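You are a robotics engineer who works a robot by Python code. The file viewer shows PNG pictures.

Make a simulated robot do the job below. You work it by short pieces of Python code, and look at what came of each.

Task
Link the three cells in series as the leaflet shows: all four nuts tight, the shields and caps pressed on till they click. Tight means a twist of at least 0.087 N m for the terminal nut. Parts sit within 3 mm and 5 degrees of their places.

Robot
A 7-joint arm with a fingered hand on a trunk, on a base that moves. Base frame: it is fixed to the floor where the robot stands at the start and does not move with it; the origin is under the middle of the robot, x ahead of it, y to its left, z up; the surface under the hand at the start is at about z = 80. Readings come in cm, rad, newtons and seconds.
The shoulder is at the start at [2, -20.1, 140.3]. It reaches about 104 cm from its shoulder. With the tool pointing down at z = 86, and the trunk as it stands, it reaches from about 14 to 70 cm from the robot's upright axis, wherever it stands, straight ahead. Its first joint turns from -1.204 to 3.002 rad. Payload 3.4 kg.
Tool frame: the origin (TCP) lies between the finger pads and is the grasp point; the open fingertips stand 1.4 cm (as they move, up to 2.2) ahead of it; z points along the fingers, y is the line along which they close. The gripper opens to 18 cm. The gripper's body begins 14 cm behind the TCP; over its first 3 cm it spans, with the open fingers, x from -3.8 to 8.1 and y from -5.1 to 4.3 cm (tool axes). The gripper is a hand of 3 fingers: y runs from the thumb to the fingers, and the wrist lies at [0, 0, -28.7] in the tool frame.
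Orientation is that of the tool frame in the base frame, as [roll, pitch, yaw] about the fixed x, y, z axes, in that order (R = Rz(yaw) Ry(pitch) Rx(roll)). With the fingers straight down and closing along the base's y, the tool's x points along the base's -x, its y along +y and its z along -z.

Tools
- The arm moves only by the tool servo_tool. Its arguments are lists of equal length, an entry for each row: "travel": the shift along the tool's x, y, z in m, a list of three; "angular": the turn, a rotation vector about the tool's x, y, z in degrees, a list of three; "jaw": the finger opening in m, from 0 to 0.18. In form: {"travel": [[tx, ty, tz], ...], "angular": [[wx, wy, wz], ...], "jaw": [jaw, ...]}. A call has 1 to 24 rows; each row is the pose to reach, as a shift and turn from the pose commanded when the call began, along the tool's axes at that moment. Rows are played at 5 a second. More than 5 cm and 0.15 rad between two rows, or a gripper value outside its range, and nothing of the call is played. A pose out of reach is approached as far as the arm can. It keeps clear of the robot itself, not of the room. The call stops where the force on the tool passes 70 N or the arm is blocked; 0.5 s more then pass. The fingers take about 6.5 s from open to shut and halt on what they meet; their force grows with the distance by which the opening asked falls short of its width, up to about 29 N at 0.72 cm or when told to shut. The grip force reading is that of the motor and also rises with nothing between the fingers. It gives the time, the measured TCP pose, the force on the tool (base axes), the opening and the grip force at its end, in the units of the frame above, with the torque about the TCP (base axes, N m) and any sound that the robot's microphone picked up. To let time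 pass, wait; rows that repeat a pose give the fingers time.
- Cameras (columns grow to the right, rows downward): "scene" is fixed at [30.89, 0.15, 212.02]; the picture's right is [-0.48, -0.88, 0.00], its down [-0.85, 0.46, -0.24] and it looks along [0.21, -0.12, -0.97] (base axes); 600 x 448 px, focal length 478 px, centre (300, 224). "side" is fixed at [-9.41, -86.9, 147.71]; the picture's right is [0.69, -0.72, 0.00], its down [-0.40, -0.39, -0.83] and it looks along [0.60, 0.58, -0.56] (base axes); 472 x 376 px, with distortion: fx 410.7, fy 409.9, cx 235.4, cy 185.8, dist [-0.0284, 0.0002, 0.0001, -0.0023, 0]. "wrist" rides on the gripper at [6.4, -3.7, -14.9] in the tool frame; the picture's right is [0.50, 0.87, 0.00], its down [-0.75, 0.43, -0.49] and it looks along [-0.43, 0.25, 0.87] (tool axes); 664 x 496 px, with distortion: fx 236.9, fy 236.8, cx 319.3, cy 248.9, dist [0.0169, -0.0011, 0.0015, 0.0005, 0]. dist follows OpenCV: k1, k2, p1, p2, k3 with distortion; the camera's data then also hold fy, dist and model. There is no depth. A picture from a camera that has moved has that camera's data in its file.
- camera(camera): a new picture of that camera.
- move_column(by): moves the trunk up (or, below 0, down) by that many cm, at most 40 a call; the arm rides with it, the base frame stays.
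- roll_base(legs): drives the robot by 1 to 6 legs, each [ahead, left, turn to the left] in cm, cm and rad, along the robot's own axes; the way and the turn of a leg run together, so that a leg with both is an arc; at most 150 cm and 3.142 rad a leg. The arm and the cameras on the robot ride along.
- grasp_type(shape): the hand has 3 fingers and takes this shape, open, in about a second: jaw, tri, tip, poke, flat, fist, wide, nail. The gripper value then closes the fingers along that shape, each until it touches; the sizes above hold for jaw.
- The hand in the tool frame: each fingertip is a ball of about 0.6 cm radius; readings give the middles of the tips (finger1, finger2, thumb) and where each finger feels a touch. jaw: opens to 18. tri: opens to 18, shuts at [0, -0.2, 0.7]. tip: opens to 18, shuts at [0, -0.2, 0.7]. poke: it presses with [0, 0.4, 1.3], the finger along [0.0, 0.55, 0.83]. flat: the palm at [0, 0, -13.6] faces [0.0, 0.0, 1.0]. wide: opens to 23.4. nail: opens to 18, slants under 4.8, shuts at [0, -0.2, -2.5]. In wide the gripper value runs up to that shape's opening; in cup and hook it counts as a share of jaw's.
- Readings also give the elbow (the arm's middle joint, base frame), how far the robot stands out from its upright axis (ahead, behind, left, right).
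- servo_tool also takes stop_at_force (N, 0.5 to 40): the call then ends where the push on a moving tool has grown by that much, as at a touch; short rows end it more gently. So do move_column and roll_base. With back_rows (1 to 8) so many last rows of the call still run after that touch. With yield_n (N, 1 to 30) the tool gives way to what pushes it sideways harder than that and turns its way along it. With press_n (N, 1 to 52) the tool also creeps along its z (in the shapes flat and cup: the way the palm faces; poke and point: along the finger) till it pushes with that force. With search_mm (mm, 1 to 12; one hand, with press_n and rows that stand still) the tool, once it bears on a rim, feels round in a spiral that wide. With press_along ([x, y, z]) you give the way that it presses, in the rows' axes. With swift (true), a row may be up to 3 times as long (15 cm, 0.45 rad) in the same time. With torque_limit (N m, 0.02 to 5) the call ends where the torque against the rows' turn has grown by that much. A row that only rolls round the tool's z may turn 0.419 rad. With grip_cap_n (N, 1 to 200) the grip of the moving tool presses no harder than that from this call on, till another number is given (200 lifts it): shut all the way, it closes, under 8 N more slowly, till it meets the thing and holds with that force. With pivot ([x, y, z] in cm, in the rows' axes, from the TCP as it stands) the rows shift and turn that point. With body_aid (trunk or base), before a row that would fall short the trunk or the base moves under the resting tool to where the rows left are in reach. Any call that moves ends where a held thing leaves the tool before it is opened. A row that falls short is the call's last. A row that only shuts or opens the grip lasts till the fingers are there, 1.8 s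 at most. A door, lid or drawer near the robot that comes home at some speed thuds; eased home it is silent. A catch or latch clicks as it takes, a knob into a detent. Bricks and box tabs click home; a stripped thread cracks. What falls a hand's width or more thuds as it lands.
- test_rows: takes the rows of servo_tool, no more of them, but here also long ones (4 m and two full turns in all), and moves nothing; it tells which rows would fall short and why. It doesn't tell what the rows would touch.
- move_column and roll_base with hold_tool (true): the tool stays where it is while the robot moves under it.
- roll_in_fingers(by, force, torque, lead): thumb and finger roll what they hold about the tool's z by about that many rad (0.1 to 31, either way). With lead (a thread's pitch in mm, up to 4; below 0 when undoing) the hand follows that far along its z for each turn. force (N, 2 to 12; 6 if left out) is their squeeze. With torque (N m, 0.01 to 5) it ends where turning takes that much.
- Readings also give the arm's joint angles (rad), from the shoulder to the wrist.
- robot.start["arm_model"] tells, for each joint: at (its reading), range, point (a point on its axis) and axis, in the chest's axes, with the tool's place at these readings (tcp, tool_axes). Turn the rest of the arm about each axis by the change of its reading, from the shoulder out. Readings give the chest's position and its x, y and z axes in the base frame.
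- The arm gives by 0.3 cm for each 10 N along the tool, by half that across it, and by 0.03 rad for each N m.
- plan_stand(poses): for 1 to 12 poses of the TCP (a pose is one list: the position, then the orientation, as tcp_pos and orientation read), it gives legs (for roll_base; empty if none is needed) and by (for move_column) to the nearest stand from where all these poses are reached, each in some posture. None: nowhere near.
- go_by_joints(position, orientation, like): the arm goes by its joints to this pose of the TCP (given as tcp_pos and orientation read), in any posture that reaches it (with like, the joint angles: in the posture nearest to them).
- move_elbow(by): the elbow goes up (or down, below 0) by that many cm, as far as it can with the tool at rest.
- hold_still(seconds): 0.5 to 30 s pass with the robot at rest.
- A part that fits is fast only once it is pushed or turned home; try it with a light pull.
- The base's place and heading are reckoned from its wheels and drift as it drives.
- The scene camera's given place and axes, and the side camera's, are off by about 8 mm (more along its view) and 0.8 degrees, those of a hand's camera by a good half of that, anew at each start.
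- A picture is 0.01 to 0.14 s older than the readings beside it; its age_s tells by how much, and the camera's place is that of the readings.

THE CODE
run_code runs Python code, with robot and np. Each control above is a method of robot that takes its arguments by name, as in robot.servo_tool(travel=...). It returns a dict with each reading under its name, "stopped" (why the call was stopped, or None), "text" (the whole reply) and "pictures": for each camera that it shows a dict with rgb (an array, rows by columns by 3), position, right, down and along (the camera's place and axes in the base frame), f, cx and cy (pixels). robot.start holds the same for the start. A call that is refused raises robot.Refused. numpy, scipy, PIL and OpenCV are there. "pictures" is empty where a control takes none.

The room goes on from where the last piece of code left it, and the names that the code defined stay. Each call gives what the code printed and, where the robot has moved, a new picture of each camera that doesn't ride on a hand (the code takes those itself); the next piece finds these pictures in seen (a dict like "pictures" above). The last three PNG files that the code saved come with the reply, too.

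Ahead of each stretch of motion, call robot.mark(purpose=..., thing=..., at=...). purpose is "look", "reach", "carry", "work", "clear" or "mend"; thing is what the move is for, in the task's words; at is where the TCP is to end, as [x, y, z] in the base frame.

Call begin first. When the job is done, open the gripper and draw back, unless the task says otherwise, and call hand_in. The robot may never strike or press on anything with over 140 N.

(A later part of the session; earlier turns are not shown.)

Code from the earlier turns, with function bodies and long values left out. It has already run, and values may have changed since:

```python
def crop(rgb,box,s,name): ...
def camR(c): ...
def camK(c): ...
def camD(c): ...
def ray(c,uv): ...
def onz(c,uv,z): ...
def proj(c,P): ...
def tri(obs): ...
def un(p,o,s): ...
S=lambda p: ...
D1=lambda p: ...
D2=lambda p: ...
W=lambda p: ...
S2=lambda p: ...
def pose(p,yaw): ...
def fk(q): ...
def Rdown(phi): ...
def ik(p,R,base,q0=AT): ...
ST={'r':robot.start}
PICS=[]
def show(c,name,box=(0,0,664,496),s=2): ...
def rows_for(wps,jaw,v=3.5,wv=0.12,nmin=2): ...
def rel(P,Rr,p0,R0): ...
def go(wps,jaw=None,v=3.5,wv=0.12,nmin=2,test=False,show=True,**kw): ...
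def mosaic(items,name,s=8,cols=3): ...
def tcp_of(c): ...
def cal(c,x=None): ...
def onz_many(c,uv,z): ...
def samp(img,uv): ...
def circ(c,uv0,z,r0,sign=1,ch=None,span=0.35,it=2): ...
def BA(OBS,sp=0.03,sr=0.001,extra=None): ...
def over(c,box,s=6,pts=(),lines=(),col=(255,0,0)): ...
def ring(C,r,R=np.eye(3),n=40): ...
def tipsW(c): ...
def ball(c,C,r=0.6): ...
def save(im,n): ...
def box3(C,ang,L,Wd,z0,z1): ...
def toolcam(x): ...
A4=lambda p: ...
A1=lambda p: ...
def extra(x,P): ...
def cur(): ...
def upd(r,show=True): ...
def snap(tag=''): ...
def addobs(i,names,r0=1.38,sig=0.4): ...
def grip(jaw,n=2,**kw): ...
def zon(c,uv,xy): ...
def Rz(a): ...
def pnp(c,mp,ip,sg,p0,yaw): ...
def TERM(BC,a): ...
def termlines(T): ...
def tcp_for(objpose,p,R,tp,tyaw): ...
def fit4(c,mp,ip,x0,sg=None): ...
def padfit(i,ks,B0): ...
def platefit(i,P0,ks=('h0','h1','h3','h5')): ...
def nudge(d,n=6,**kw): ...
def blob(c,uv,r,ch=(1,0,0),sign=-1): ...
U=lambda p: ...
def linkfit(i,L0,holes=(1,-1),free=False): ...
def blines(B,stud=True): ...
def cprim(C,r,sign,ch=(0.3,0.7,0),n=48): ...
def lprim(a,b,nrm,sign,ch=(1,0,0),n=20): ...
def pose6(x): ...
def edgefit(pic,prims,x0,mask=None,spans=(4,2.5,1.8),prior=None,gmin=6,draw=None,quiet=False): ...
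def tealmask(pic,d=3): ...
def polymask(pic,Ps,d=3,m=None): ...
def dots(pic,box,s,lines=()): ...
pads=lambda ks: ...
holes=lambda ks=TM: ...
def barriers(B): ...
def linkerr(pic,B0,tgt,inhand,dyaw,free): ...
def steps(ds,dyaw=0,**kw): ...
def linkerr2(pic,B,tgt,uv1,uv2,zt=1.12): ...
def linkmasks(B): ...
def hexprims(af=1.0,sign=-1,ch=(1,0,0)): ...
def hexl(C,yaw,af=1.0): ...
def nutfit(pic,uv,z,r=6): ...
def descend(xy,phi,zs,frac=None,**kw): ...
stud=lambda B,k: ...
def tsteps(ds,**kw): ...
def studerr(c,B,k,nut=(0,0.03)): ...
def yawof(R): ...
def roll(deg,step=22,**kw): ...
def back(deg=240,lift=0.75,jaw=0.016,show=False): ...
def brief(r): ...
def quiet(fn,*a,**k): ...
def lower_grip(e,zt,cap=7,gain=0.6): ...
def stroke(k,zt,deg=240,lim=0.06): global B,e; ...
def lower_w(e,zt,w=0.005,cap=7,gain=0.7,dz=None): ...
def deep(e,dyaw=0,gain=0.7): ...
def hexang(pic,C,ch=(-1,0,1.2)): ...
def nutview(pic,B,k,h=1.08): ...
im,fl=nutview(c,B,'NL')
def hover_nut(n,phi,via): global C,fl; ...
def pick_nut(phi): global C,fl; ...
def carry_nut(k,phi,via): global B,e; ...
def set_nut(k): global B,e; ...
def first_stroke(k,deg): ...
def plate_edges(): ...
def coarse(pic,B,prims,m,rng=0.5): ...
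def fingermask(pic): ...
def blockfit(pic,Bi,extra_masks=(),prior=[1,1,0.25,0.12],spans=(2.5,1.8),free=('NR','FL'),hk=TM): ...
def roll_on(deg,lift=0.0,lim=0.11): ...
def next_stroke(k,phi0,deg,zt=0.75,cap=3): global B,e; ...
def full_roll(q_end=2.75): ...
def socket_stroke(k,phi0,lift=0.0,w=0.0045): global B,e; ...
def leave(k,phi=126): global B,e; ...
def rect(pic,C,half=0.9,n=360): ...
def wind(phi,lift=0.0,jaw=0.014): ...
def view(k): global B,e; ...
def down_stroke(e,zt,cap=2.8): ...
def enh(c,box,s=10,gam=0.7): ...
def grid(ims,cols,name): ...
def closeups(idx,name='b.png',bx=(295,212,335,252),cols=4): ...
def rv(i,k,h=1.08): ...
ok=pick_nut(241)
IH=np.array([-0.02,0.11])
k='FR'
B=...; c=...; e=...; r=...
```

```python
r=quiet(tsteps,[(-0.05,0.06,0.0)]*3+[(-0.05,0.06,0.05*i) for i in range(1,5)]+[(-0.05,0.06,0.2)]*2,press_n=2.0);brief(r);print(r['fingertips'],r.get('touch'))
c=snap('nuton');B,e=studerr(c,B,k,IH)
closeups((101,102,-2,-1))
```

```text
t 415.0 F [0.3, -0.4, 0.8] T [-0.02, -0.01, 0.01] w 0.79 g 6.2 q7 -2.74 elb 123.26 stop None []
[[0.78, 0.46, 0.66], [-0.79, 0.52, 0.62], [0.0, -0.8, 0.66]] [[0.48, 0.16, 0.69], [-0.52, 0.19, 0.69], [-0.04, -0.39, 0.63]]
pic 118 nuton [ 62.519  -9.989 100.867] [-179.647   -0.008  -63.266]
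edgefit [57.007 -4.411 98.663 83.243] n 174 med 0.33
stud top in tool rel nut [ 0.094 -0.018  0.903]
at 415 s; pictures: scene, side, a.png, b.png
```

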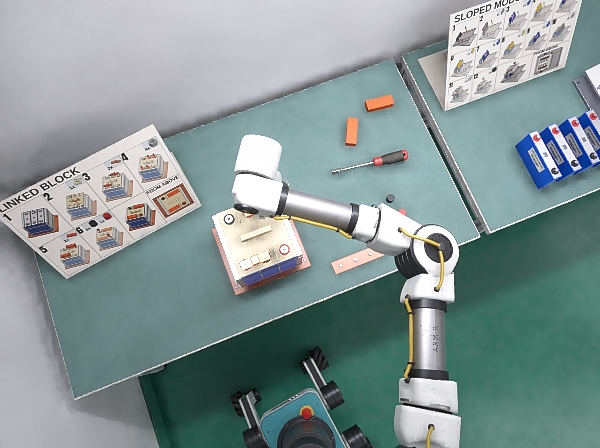

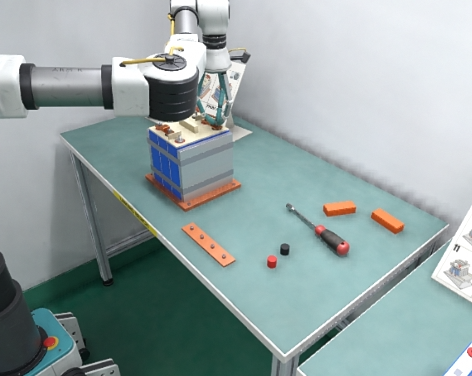

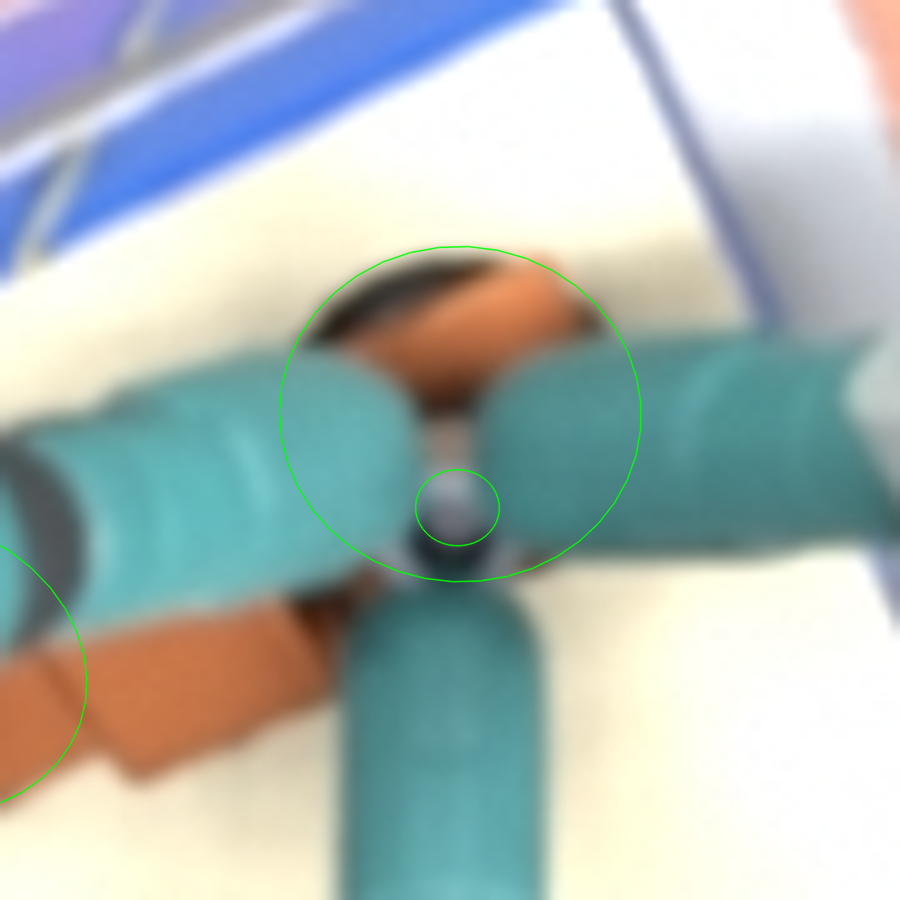

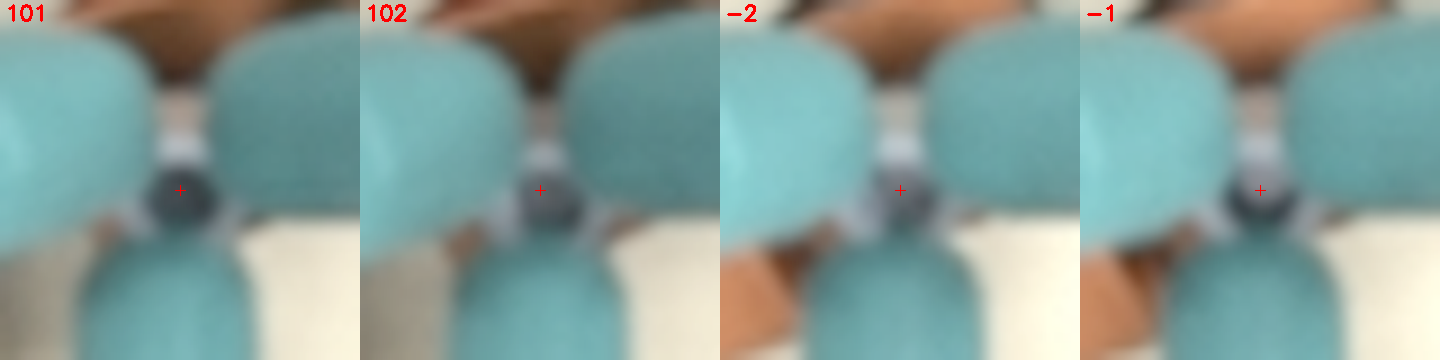

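```python
t=stud(B,k);robot.mark(purpose='work',thing='terminal nut',at=[t[0],t[1],100.6])
a=np.r_[0,0,np.linspace(0,313,19)];d=[0.0005,0.0005,0.001]
r=upd(robot.servo_tool(travel=[d]*len(a),angular=[[0,0,float(x)] for x in a],jaw=[0]*len(a),press_n=2.5,torque_limit=0.08,grip_cap_n=5),False);brief(r);print(r['fingertips'],r.get('touch'))
c=snap('stroke');B,e=studerr(c,B,k);closeups((103,-1))
```

```text
t 419.8 F [0.8, 4.3, 1.9] T [0.03, -0.06, 0.01] w 0.79 g 5.3 q7 2.627 elb 115.02 stop None []
[[0.69, 0.07, 0.63], [-1.06, 0.28, 0.71], [0.06, -0.71, 0.67]] [[0.43, 0.25, 0.71], [-0.71, 0.2, 0.69], [-0.14, -0.57, 0.81]]
pic 119 stroke [ 62.661  -9.813 100.688] [-179.534   -0.111  -15.929]
edgefit [57.08  -4.318 98.645 83.226] n 247 med 0.29
stud top in tool rel nut [-0.059  0.19   0.742]
at 420 s; pictures: scene, side, a.png, b.png
```

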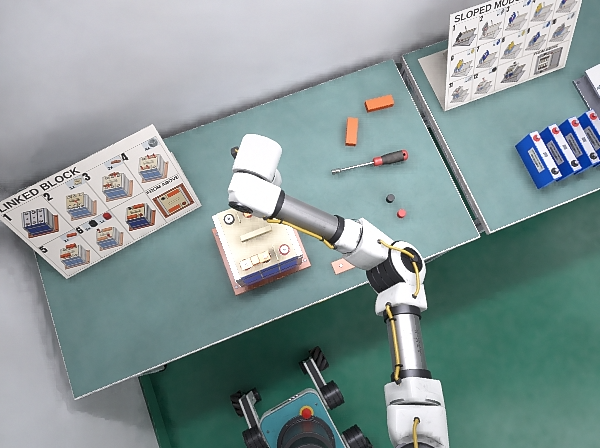

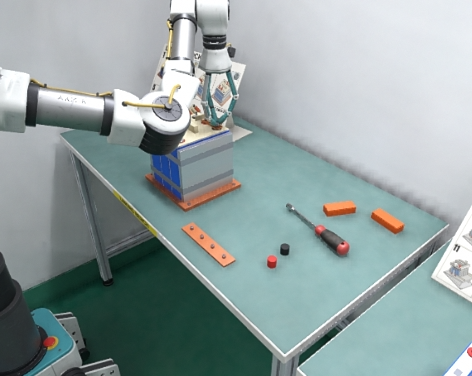

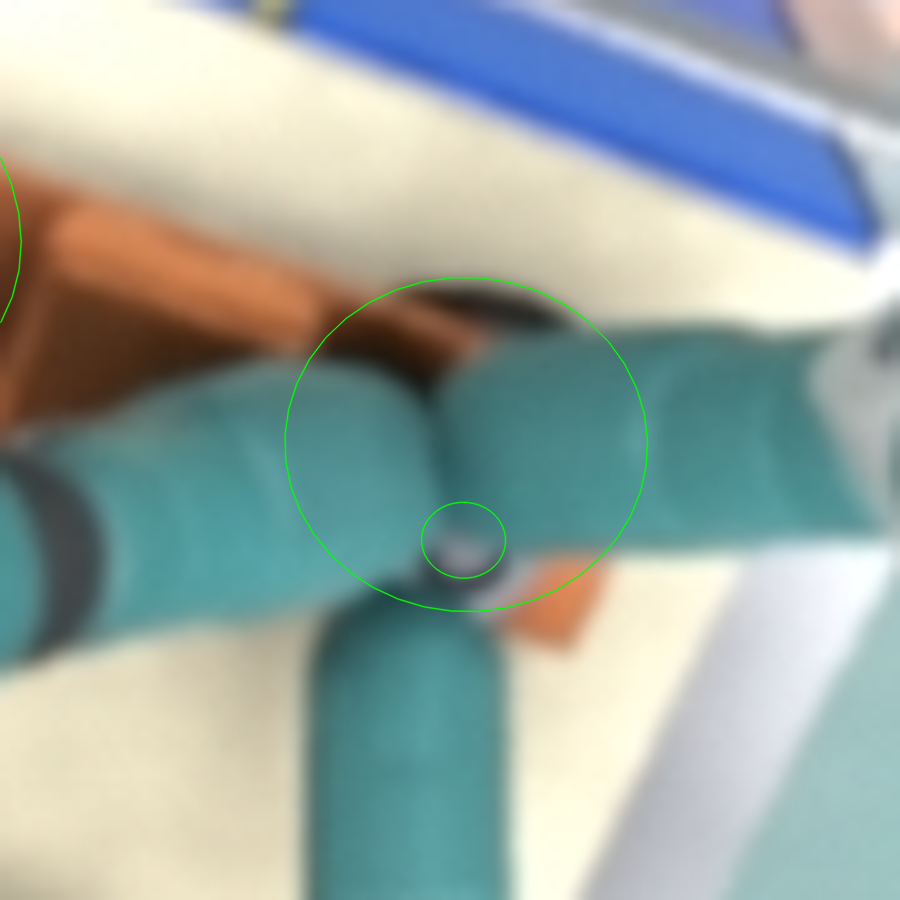

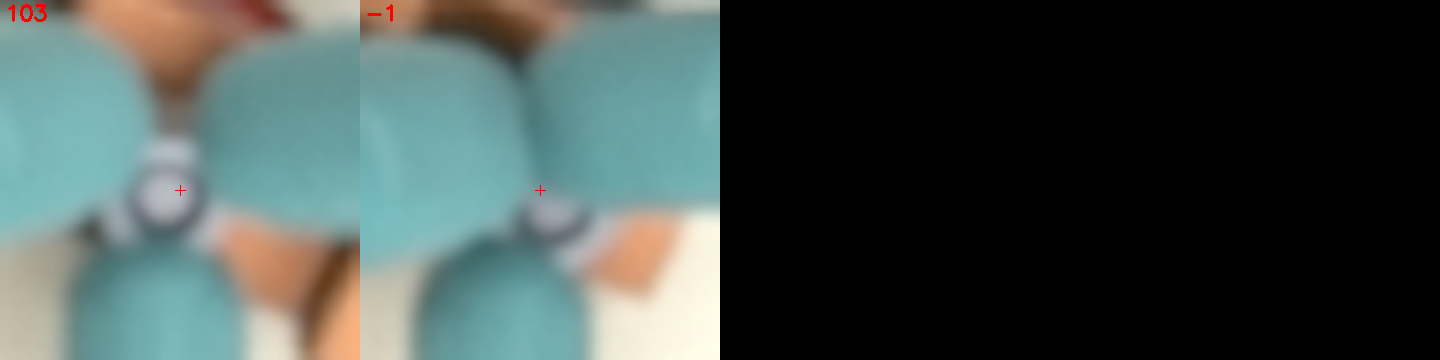

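```python
VIEWS=[]
for zt in (0.72,0.66,0.6):
    wind(298,0.75);view('FR');r=down_stroke(e,zt)
    if r['stopped']: break
else:
    wind(298,0.75);view('FR')
grid(VIEWS,4,'b.png')
```

```text
t 424.0 F [-0.1, -0.4, -0.2] T [0.0, 0.01, 0.01] w 1.45 g 0.0 q7 -2.756 elb 125.27 stop None []
pic 120 top [ 62.529 -10.133 101.441] [-179.781    0.048  -62.234]
edgefit [56.965 -4.46  98.741 83.231] n 181 med 0.29
stud top in tool rel nut [-0.033  0.065  1.4  ]
t 425.6 F [1.1, 0.5, 1.5] T [-0.04, -0.01, 0.02] w 0.82 g 2.1 q7 -2.752 elb 124.86 stop None []
[[0.82, 0.53, 0.7], [-0.93, 0.64, 0.72], [0.03, -0.98, 0.72]] [[0.39, 0.28, 0.76], [-0.63, 0.23, 0.82], [-0.06, -0.58, 0.81]]
t 429.8 F [-0.5, 1.2, 1.3] T [0.03, -0.01, 0.03] w 0.67 g 2.6 q7 2.733 elb 121.42 stop None []
[[0.79, 0.43, 0.67], [-0.91, 0.49, 0.58], [-0.02, -0.97, 0.74]] [[0.43, 0.33, 0.93], [-0.55, 0.15, 0.96], [-0.17, -0.62, 0.99]]
t 433.7 F [0.1, 0.1, -1.1] T [0.01, -0.01, 0.0] w 1.42 g 0.0 q7 -2.763 elb 124.99 stop None []
pic 121 top [ 62.649 -10.228 101.254] [-179.73    -0.17   -61.673]
edgefit [57.139 -4.601 98.491 83.397] n 182 med 0.27
stud top in tool rel nut [0.02  0.019 1.462]
t 435.3 F [-0.3, -0.3, -0.2] T [-0.01, -0.01, -0.02] w 0.74 g 3.0 q7 -2.759 elb 124.75 stop None []
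[[0.87, 0.52, 0.73], [-0.92, 0.61, 0.69], [-0.02, -1.03, 0.64]] [[0.51, 0.21, 0.68], [-0.41, 0.27, 0.68], [-0.17, -0.45, 0.74]]
t 439.5 F [-0.9, 0.3, 5.4] T [0.0, 0.0, 0.04] w 0.58 g 2.7 q7 2.726 elb 120.77 stop None []
[[0.6, 0.29, 0.53], [-0.38, 0.5, 0.52], [-0.03, -0.64, 0.63]] [None, [-0.29, 0.28, 1.0], [-0.02, -0.51, 1.13]]
t 443.5 F [0.7, 0.1, 0.4] T [-0.01, 0.01, -0.03] w 1.51 g 0.0 q7 -2.768 elb 124.63 stop None []
pic 122 top [ 62.591 -10.194 101.33 ] [-179.768   -0.138  -61.593]
edgefit [57.104 -4.498 98.655 83.266] n 173 med 0.29
stud top in tool rel nut [-0.023 -0.017  1.375]
t 445.2 F [0.8, 0.3, -0.6] T [0.01, 0.02, -0.01] w 0.75 g 2.7 q7 -2.765 elb 124.3 stop None []
[[0.84, 0.45, 0.64], [-0.92, 0.51, 0.66], [0.02, -0.95, 0.75]] [[0.45, 0.19, 0.74], [-0.56, 0.26, 0.69], [-0.17, -0.51, 0.74]]
t 446.8 F [-2.7, -0.6, 2.3] T [0.0, 0.0, 0.02] w 0.75 g 2.5 q7 -1.632 elb 124.1 stop stopped in row 5: the torque grew by the amount asked; the commanded pose is now the measured one []
[[0.6, 0.38, 0.64], [-0.49, 0.84, 0.59], [0.03, -0.94, 0.69]] [[0.22, 0.22, 0.75], [-0.3, 0.42, 0.74], [-0.15, -0.61, 0.75]]
at 447 s; pictures: scene, side, a.png, b.png
```

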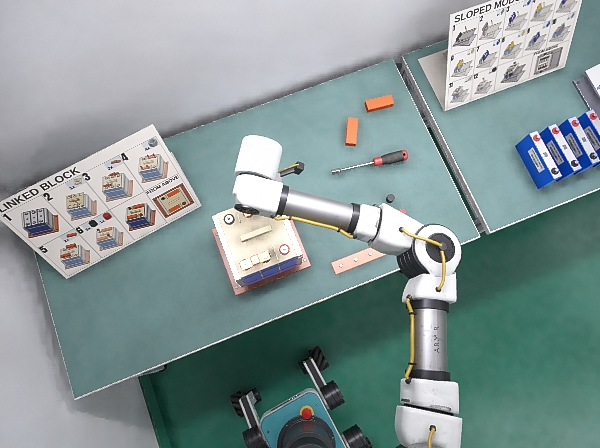

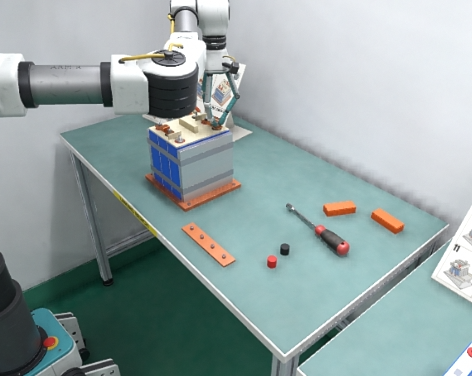

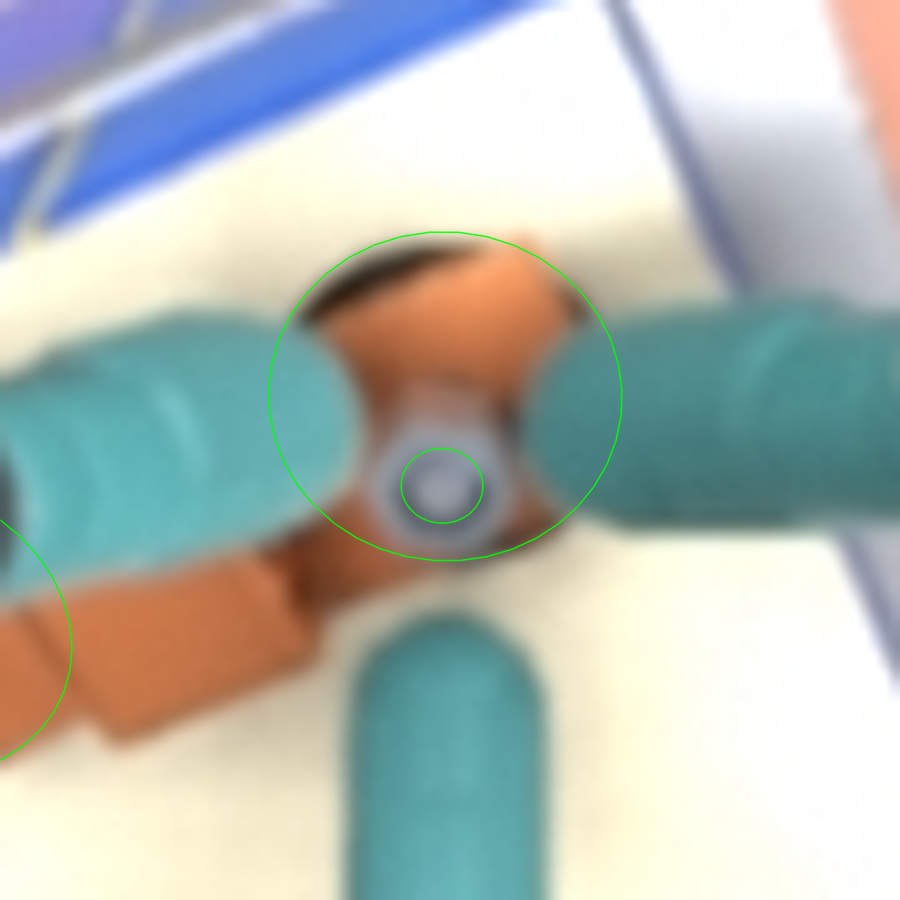

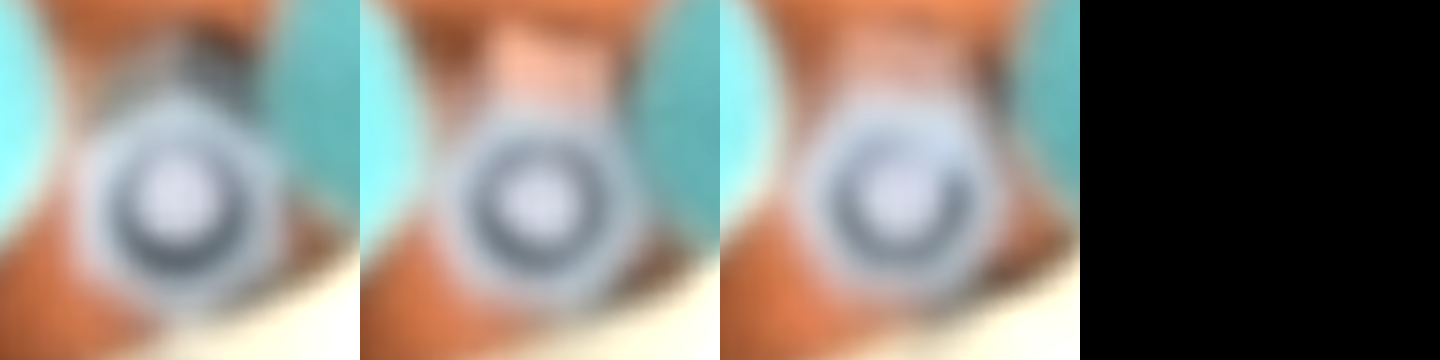

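```python
r=roll_on(250,0.12)
if r['stopped'] and 'left the tool' in r['stopped']: r=full_roll()
if not r['stopped']:
    wind(298,0.7);view('FR');r=down_stroke(e,0.64)
    if not r['stopped']: wind(298,0.7);view('FR')
grid(VIEWS,4,'b.png')
```

```text
t 450.3 F [0.5, 0.3, 4.1] T [-0.01, -0.04, 0.01] w 0.54 g 2.4 q7 2.712 elb 122.18 stop None []
[[0.69, 0.15, 0.55], [-0.4, 0.44, 0.59], [-0.03, -0.62, 0.58]] [[0.45, 0.14, 0.91], None, [0.13, -0.4, 1.03]]
t 454.2 F [0.4, 0.2, -0.5] T [0.03, -0.01, 0.02] w 1.44 g 0.0 q7 -2.765 elb 125.31 stop None []
pic 123 top [ 62.22 -10.13 101.32] [179.695   0.003 -61.575]
edgefit [56.964 -4.392 98.624 83.326] n 169 med 0.21
stud top in tool rel nut [ 0.05  -0.263  1.395]
t 456.1 F [0.9, -0.7, 1.9] T [0.05, 0.03, 0.01] w 0.44 g 2.5 q7 -2.768 elb 125.02 stop None []
[[0.72, 0.38, 0.74], [-0.92, 0.53, 0.81], [0.04, -0.86, 0.85]] [[0.29, 0.2, 0.91], [-0.53, 0.32, 0.88], [-0.02, -0.49, 0.92]]
t 460.7 F [0.3, -0.6, 6.5] T [-0.02, 0.0, 0.03] w 0.45 g 3.2 q7 2.738 elb 121.86 stop None []
[[0.62, 0.21, 0.53], [-0.41, 0.49, 0.49], [0.01, -0.57, 0.58]] [[0.29, 0.18, 1.0], [-0.34, 0.29, 0.94], [0.07, -0.65, 1.17]]
t 464.7 F [-1.0, -0.3, 0.0] T [0.0, -0.01, -0.02] w 1.45 g 0.0 q7 -2.77 elb 125.27 stop None []
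pic 124 top [ 62.571 -10.124 101.398] [179.729   0.354 -61.682]
edgefit [57.097 -4.423 98.745 83.371] n 179 med 0.22
stud top in tool rel nut [-0.014 -0.058  1.353]
at 465 s; pictures: scene, side, a.png, b.png
```

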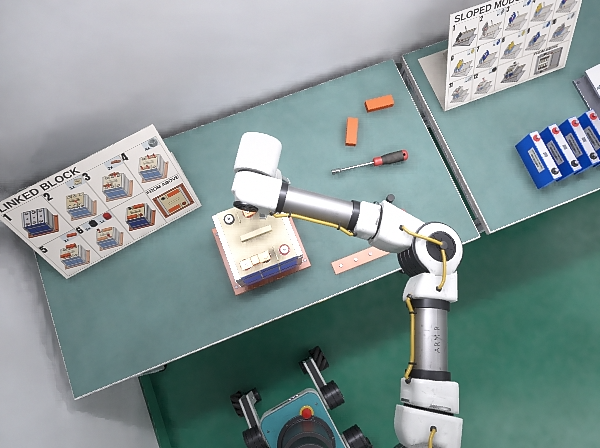

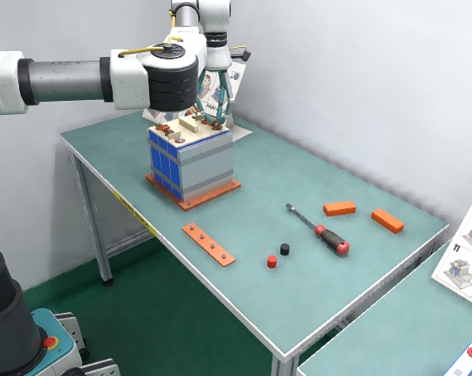

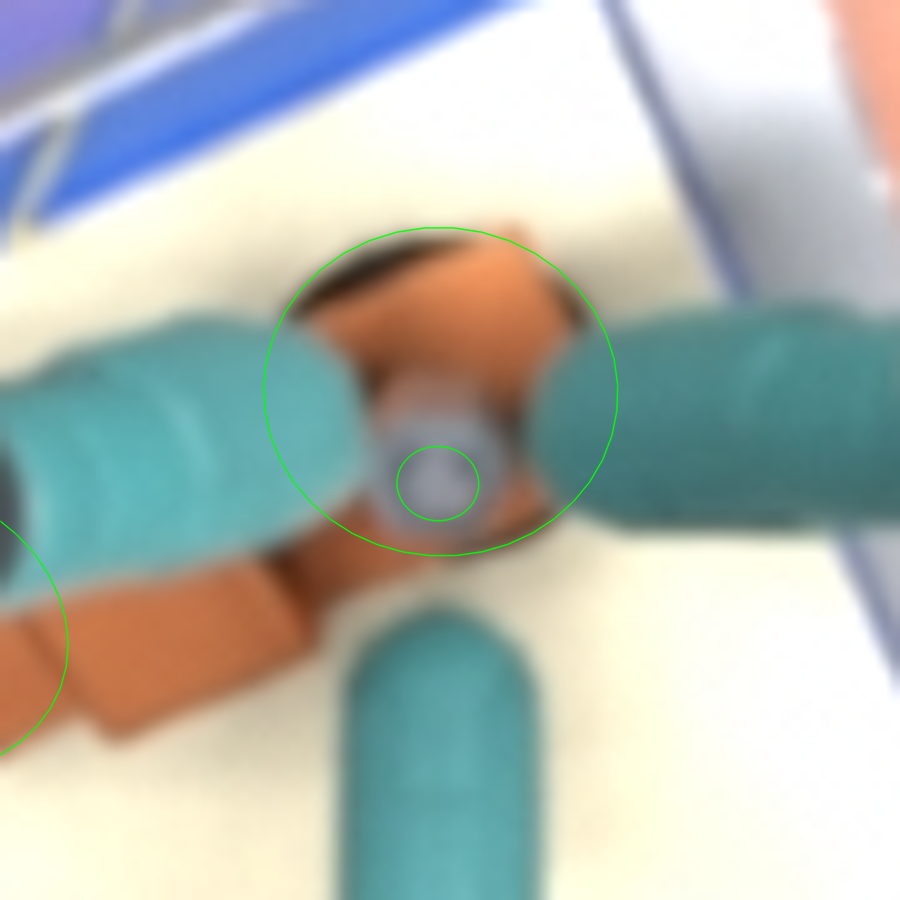

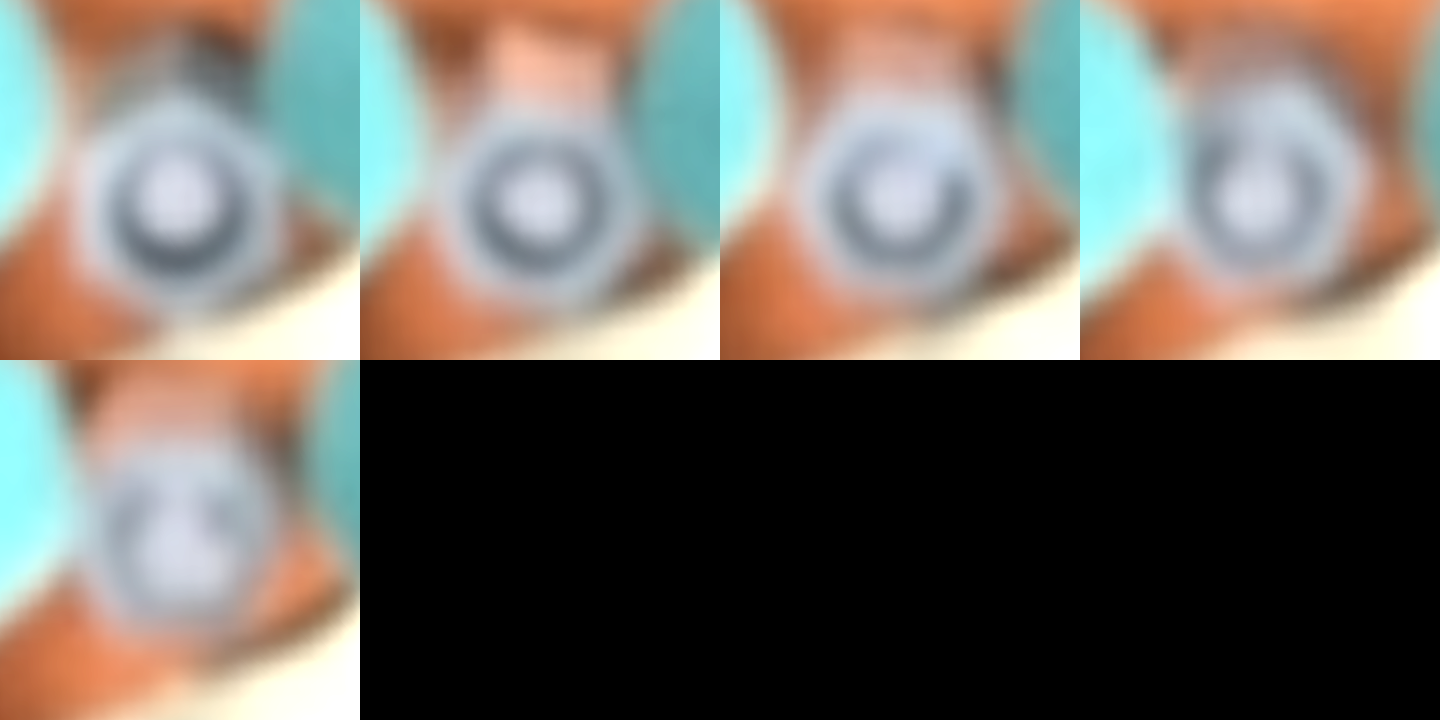

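```python
r=down_stroke(e,0.56)
if not r['stopped']:
    wind(126,0.8);view('FR')
    grid([rv(63,'NL'),rv(111,'FM'),rv(124,'FR'),rv(len(PICS)-1,'FR')],4,'b.png')
```

```text
t 466.4 F [0.2, -0.2, 0.6] T [0.04, -0.01, -0.02] w 0.69 g 2.8 q7 -2.77 elb 124.73 stop None []
[[0.8, 0.5, 0.77], [-0.95, 0.58, 0.78], [-0.03, -0.86, 0.64]] [[0.36, 0.2, 0.88], [-0.47, 0.31, 0.9], [0.04, -0.5, 0.92]]
t 470.6 F [0.0, -0.9, 8.1] T [0.02, 0.01, -0.02] w 0.53 g 2.7 q7 2.735 elb 121.32 stop None []
[[0.47, 0.18, 0.64], [-0.49, 0.52, 0.61], [0.01, -0.62, 0.54]] [[0.28, 0.04, 0.97], [-0.47, 0.43, 1.23], [0.04, -0.45, 1.1]]
t 473.0 F [0.4, -0.3, 0.6] T [0.0, 0.02, 0.02] w 1.4 g 0.1 q7 0.23 elb 123.37 stop None []
pic 125 top [ 62.534 -10.172 101.291] [-179.748   -0.201  126.237]
edgefit [56.942 -4.377 98.685 83.492] n 192 med 0.11
stud top in tool rel nut [ 0.162 -0.022  1.307]
at 473 s; pictures: scene, side, a.png, b.png
```

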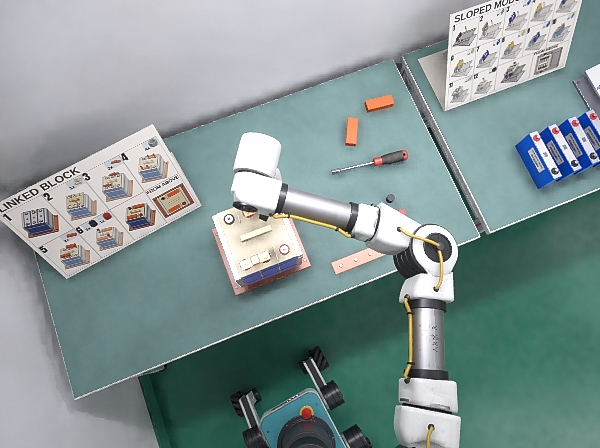

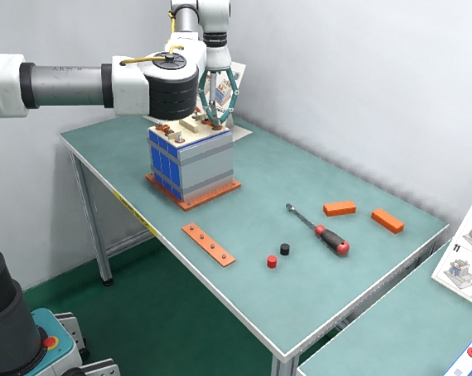

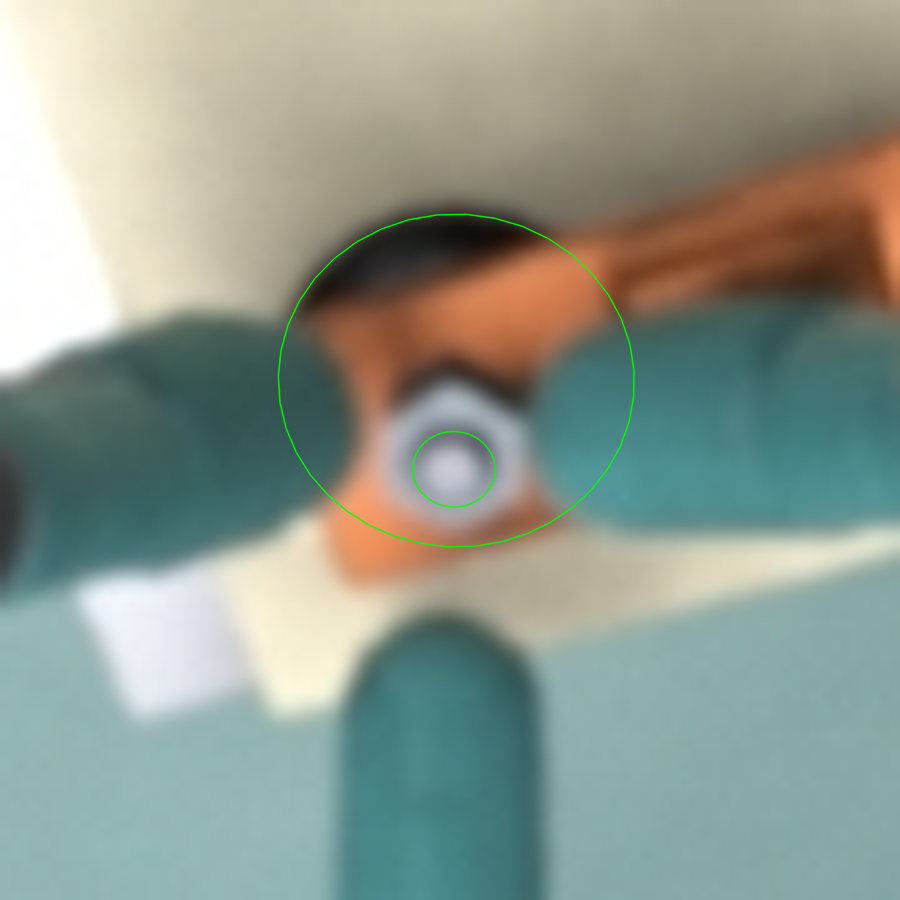

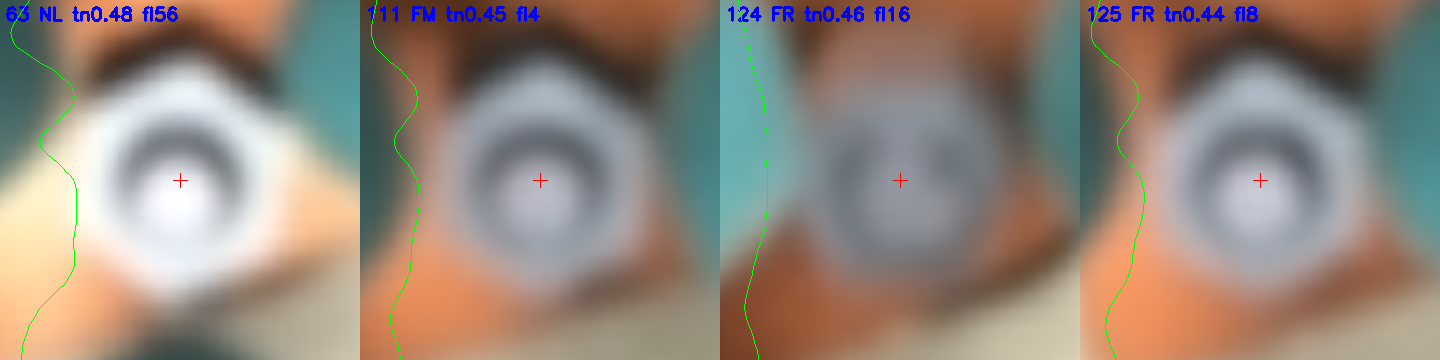

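```python
FLN={'NL':18,'NM':32.5,'FM':4,'FR':8}
D0=np.array([[67.5,-33,80.9],[62,-54.5,81.5]])
vis=[]
for i,c in enumerate(PICS):
    cc=cal(c);Q=(D0-cc['position'])@camR(cc)
    if (Q[:,2]<3).any(): continue
    uv=proj(cc,D0);ok=((uv[:,0]>0)&(uv[:,0]<664)&(uv[:,1]>0)&(uv[:,1]<496))&(np.abs(Q[:,:2]/Q[:,2:]).max(1)<1.6)
    if ok.all(): vis.append(i);print(i,c['tag'],uv.round().tolist(),Q[:,2].round(),c['base'])
```

```text
0 start [[326.0, 324.0], [262.0, 281.0]] [66. 58.] [0.39, -0.22, -0.002]
1 standA [[309.0, 273.0], [231.0, 213.0]] [58. 50.] [13.26, 12.12, -0.002]
2 overblock1 [[173.0, 215.0], [7.0, 155.0]] [40. 35.] [12.97, 11.9, -0.0]
8 plateover [[314.0, 314.0], [265.0, 371.0]] [51. 59.] [12.96, 11.91, -0.0]
9 platelow [[321.0, 331.0], [271.0, 392.0]] [48. 56.] [12.97, 11.9, -0.0]
10 plateseat [[320.0, 332.0], [270.0, 394.0]] [47. 55.] [12.96, 11.9, -0.0]
11 plateseat2 [[320.0, 332.0], [270.0, 394.0]] [47. 55.] [12.97, 11.9, -0.0]
12 plateseat3 [[320.0, 333.0], [270.0, 394.0]] [47. 55.] [12.96, 11.9, -0.0]
13 afterplate [[276.0, 295.0], [203.0, 341.0]] [49. 55.] [12.97, 11.9, -0.0]
14 link1a [[272.0, 286.0], [68.0, 240.0]] [30. 26.] [12.97, 11.9, -0.0]
19 link1over [[325.0, 337.0], [271.0, 388.0]] [52. 60.] [12.97, 11.9, -0.0]
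20 link1over2 [[329.0, 339.0], [275.0, 390.0]] [51. 60.] [12.97, 11.9, -0.0]
21 again [[329.0, 339.0], [275.0, 390.0]] [51. 60.] [12.97, 11.9, -0.0]
22 link1in [[326.0, 344.0], [271.0, 396.0]] [50. 59.] [12.96, 11.9, -0.0]
27 link2over [[285.0, 299.0], [231.0, 359.0]] [47. 55.] [12.96, 11.91, -0.0]
28 link2over2 [[285.0, 302.0], [233.0, 363.0]] [46. 55.] [12.97, 11.9, -0.0]
29 link2in [[285.0, 306.0], [231.0, 367.0]] [46. 54.] [12.96, 11.9, -0.0]
30 link2rel [[285.0, 306.0], [231.0, 367.0]] [46. 54.] [12.97, 11.9, -0.0]
31 afterlinks [[283.0, 290.0], [224.0, 347.0]] [49. 57.] [12.97, 11.9, -0.0]
32 standB [[345.0, 315.0], [283.0, 365.0]] [53. 60.] [-2.17, 12.08, -0.0]
33 nutA1 [[371.0, 425.0], [261.0, 467.0]] [36. 42.] [-2.17, 12.08, -0.0]
34 nutA2 [[304.0, 454.0], [165.0, 484.0]] [34. 37.] [-2.18, 12.08, -0.0]
35 nutA3 [[304.0, 454.0], [166.0, 483.0]] [34. 37.] [-2.17, 12.08, -0.0]
36 nutA4 [[305.0, 431.0], [176.0, 460.0]] [36. 39.] [-2.17, 12.08, -0.0]
37 nutA5 [[232.0, 328.0], [147.0, 357.0]] [52. 55.] [-2.17, 12.08, -0.0]
38 nutA6 [[230.0, 333.0], [143.0, 363.0]] [50. 54.] [-2.17, 12.08, -0.0]
39 nutA7 [[229.0, 336.0], [142.0, 365.0]] [50. 53.] [-2.17, 12.08, -0.0]
40 nutA8 [[228.0, 336.0], [140.0, 366.0]] [50. 53.] [-2.17, 12.09, -0.0]
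44 nutA12 [[571.0, 198.0], [618.0, 285.0]] [35. 43.] [-2.17, 12.08, -0.0]
46 stroke [[573.0, 198.0], [622.0, 286.0]] [35. 43.] [-2.17, 12.08, -0.0]
48 stroke [[570.0, 197.0], [619.0, 285.0]] [36. 43.] [-2.17, 12.08, -0.0]
55 stroke [[542.0, 235.0], [569.0, 319.0]] [39. 47.] [-2.17, 12.08, -0.0]
59 stroke [[552.0, 224.0], [586.0, 310.0]] [38. 46.] [-2.17, 12.08, -0.0]
60 top [[189.0, 316.0], [80.0, 333.0]] [47. 48.] [-2.17, 12.08, -0.0]
61 down [[166.0, 308.0], [44.0, 315.0]] [46. 45.] [-2.17, 12.09, -0.0]
62 grip [[167.0, 307.0], [44.0, 314.0]] [46. 45.] [-2.18, 12.09, -0.0]
63 top [[198.0, 323.0], [95.0, 343.0]] [48. 49.] [-2.17, 12.08, -0.0]
64 down [[197.0, 325.0], [93.0, 345.0]] [47. 49.] [-2.17, 12.08, -0.0]
65 grip [[168.0, 310.0], [47.0, 317.0]] [45. 45.] [-2.18, 12.08, -0.0]
66 twist [[226.0, 339.0], [137.0, 369.0]] [49. 53.] [-2.17, 12.09, -0.0]
67 twist [[289.0, 351.0], [225.0, 395.0]] [52. 58.] [-2.17, 12.08, -0.0]
68 top [[196.0, 323.0], [92.0, 343.0]] [48. 49.] [-2.17, 12.08, -0.0]
69 grip [[196.0, 325.0], [92.0, 345.0]] [47. 49.] [-2.17, 12.08, -0.0]
70 grip [[196.0, 325.0], [92.0, 345.0]] [47. 49.] [-2.18, 12.08, -0.0]
71 twist [[241.0, 340.0], [157.0, 372.0]] [50. 54.] [-2.18, 12.07, -0.0]
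72 twist [[250.0, 343.0], [170.0, 377.0]] [50. 55.] [-2.17, 12.1, -0.0]
73 afterA [[253.0, 332.0], [176.0, 365.0]] [53. 57.] [-2.17, 12.08, -0.0]
87 leave [[216.0, 307.0], [111.0, 323.0]] [48. 49.] [-2.17, 12.08, -0.0]
91 leave [[216.0, 309.0], [110.0, 325.0]] [48. 49.] [-2.17, 12.08, -0.0]
93 top [[214.0, 313.0], [105.0, 330.0]] [47. 48.] [-2.17, 12.08, -0.0]
94 nuthover [[170.0, 389.0], [117.0, 239.0]] [31. 20.] [-2.17, 12.08, -0.0]
95 nutdown [[59.0, 377.0], [33.0, 180.0]] [25. 14.] [-2.18, 12.08, -0.0]
96 nutgrip [[59.0, 377.0], [33.0, 180.0]] [25. 14.] [-2.17, 12.08, -0.0]
103 stroke [[502.0, 204.0], [588.0, 272.0]] [36. 41.] [-2.17, 12.08, -0.0]
109 top [[180.0, 261.0], [59.0, 281.0]] [41. 43.] [-2.17, 12.08, -0.0]
111 top [[180.0, 261.0], [58.0, 280.0]] [41. 42.] [-2.17, 12.08, -0.0]
112 nuthover [[148.0, 414.0], [60.0, 292.0]] [33. 22.] [-2.17, 12.08, -0.0]
119 stroke [[483.0, 181.0], [587.0, 249.0]] [34. 39.] [-2.17, 12.08, -0.0]
125 top [[205.0, 255.0], [81.0, 275.0]] [41. 42.] [-2.17, 12.08, -0.0]
at 473 s; pictures: none, as the robot has not moved
```

```python
show(PICS[94],'a.png',(0,150,260,496),4);show(PICS[14],'b.png',(0,160,330,420),4);show(PICS[119],'c.png',(420,100,664,330),5)
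```

```text
at 473 s; pictures: a.png, b.png, c.png
```

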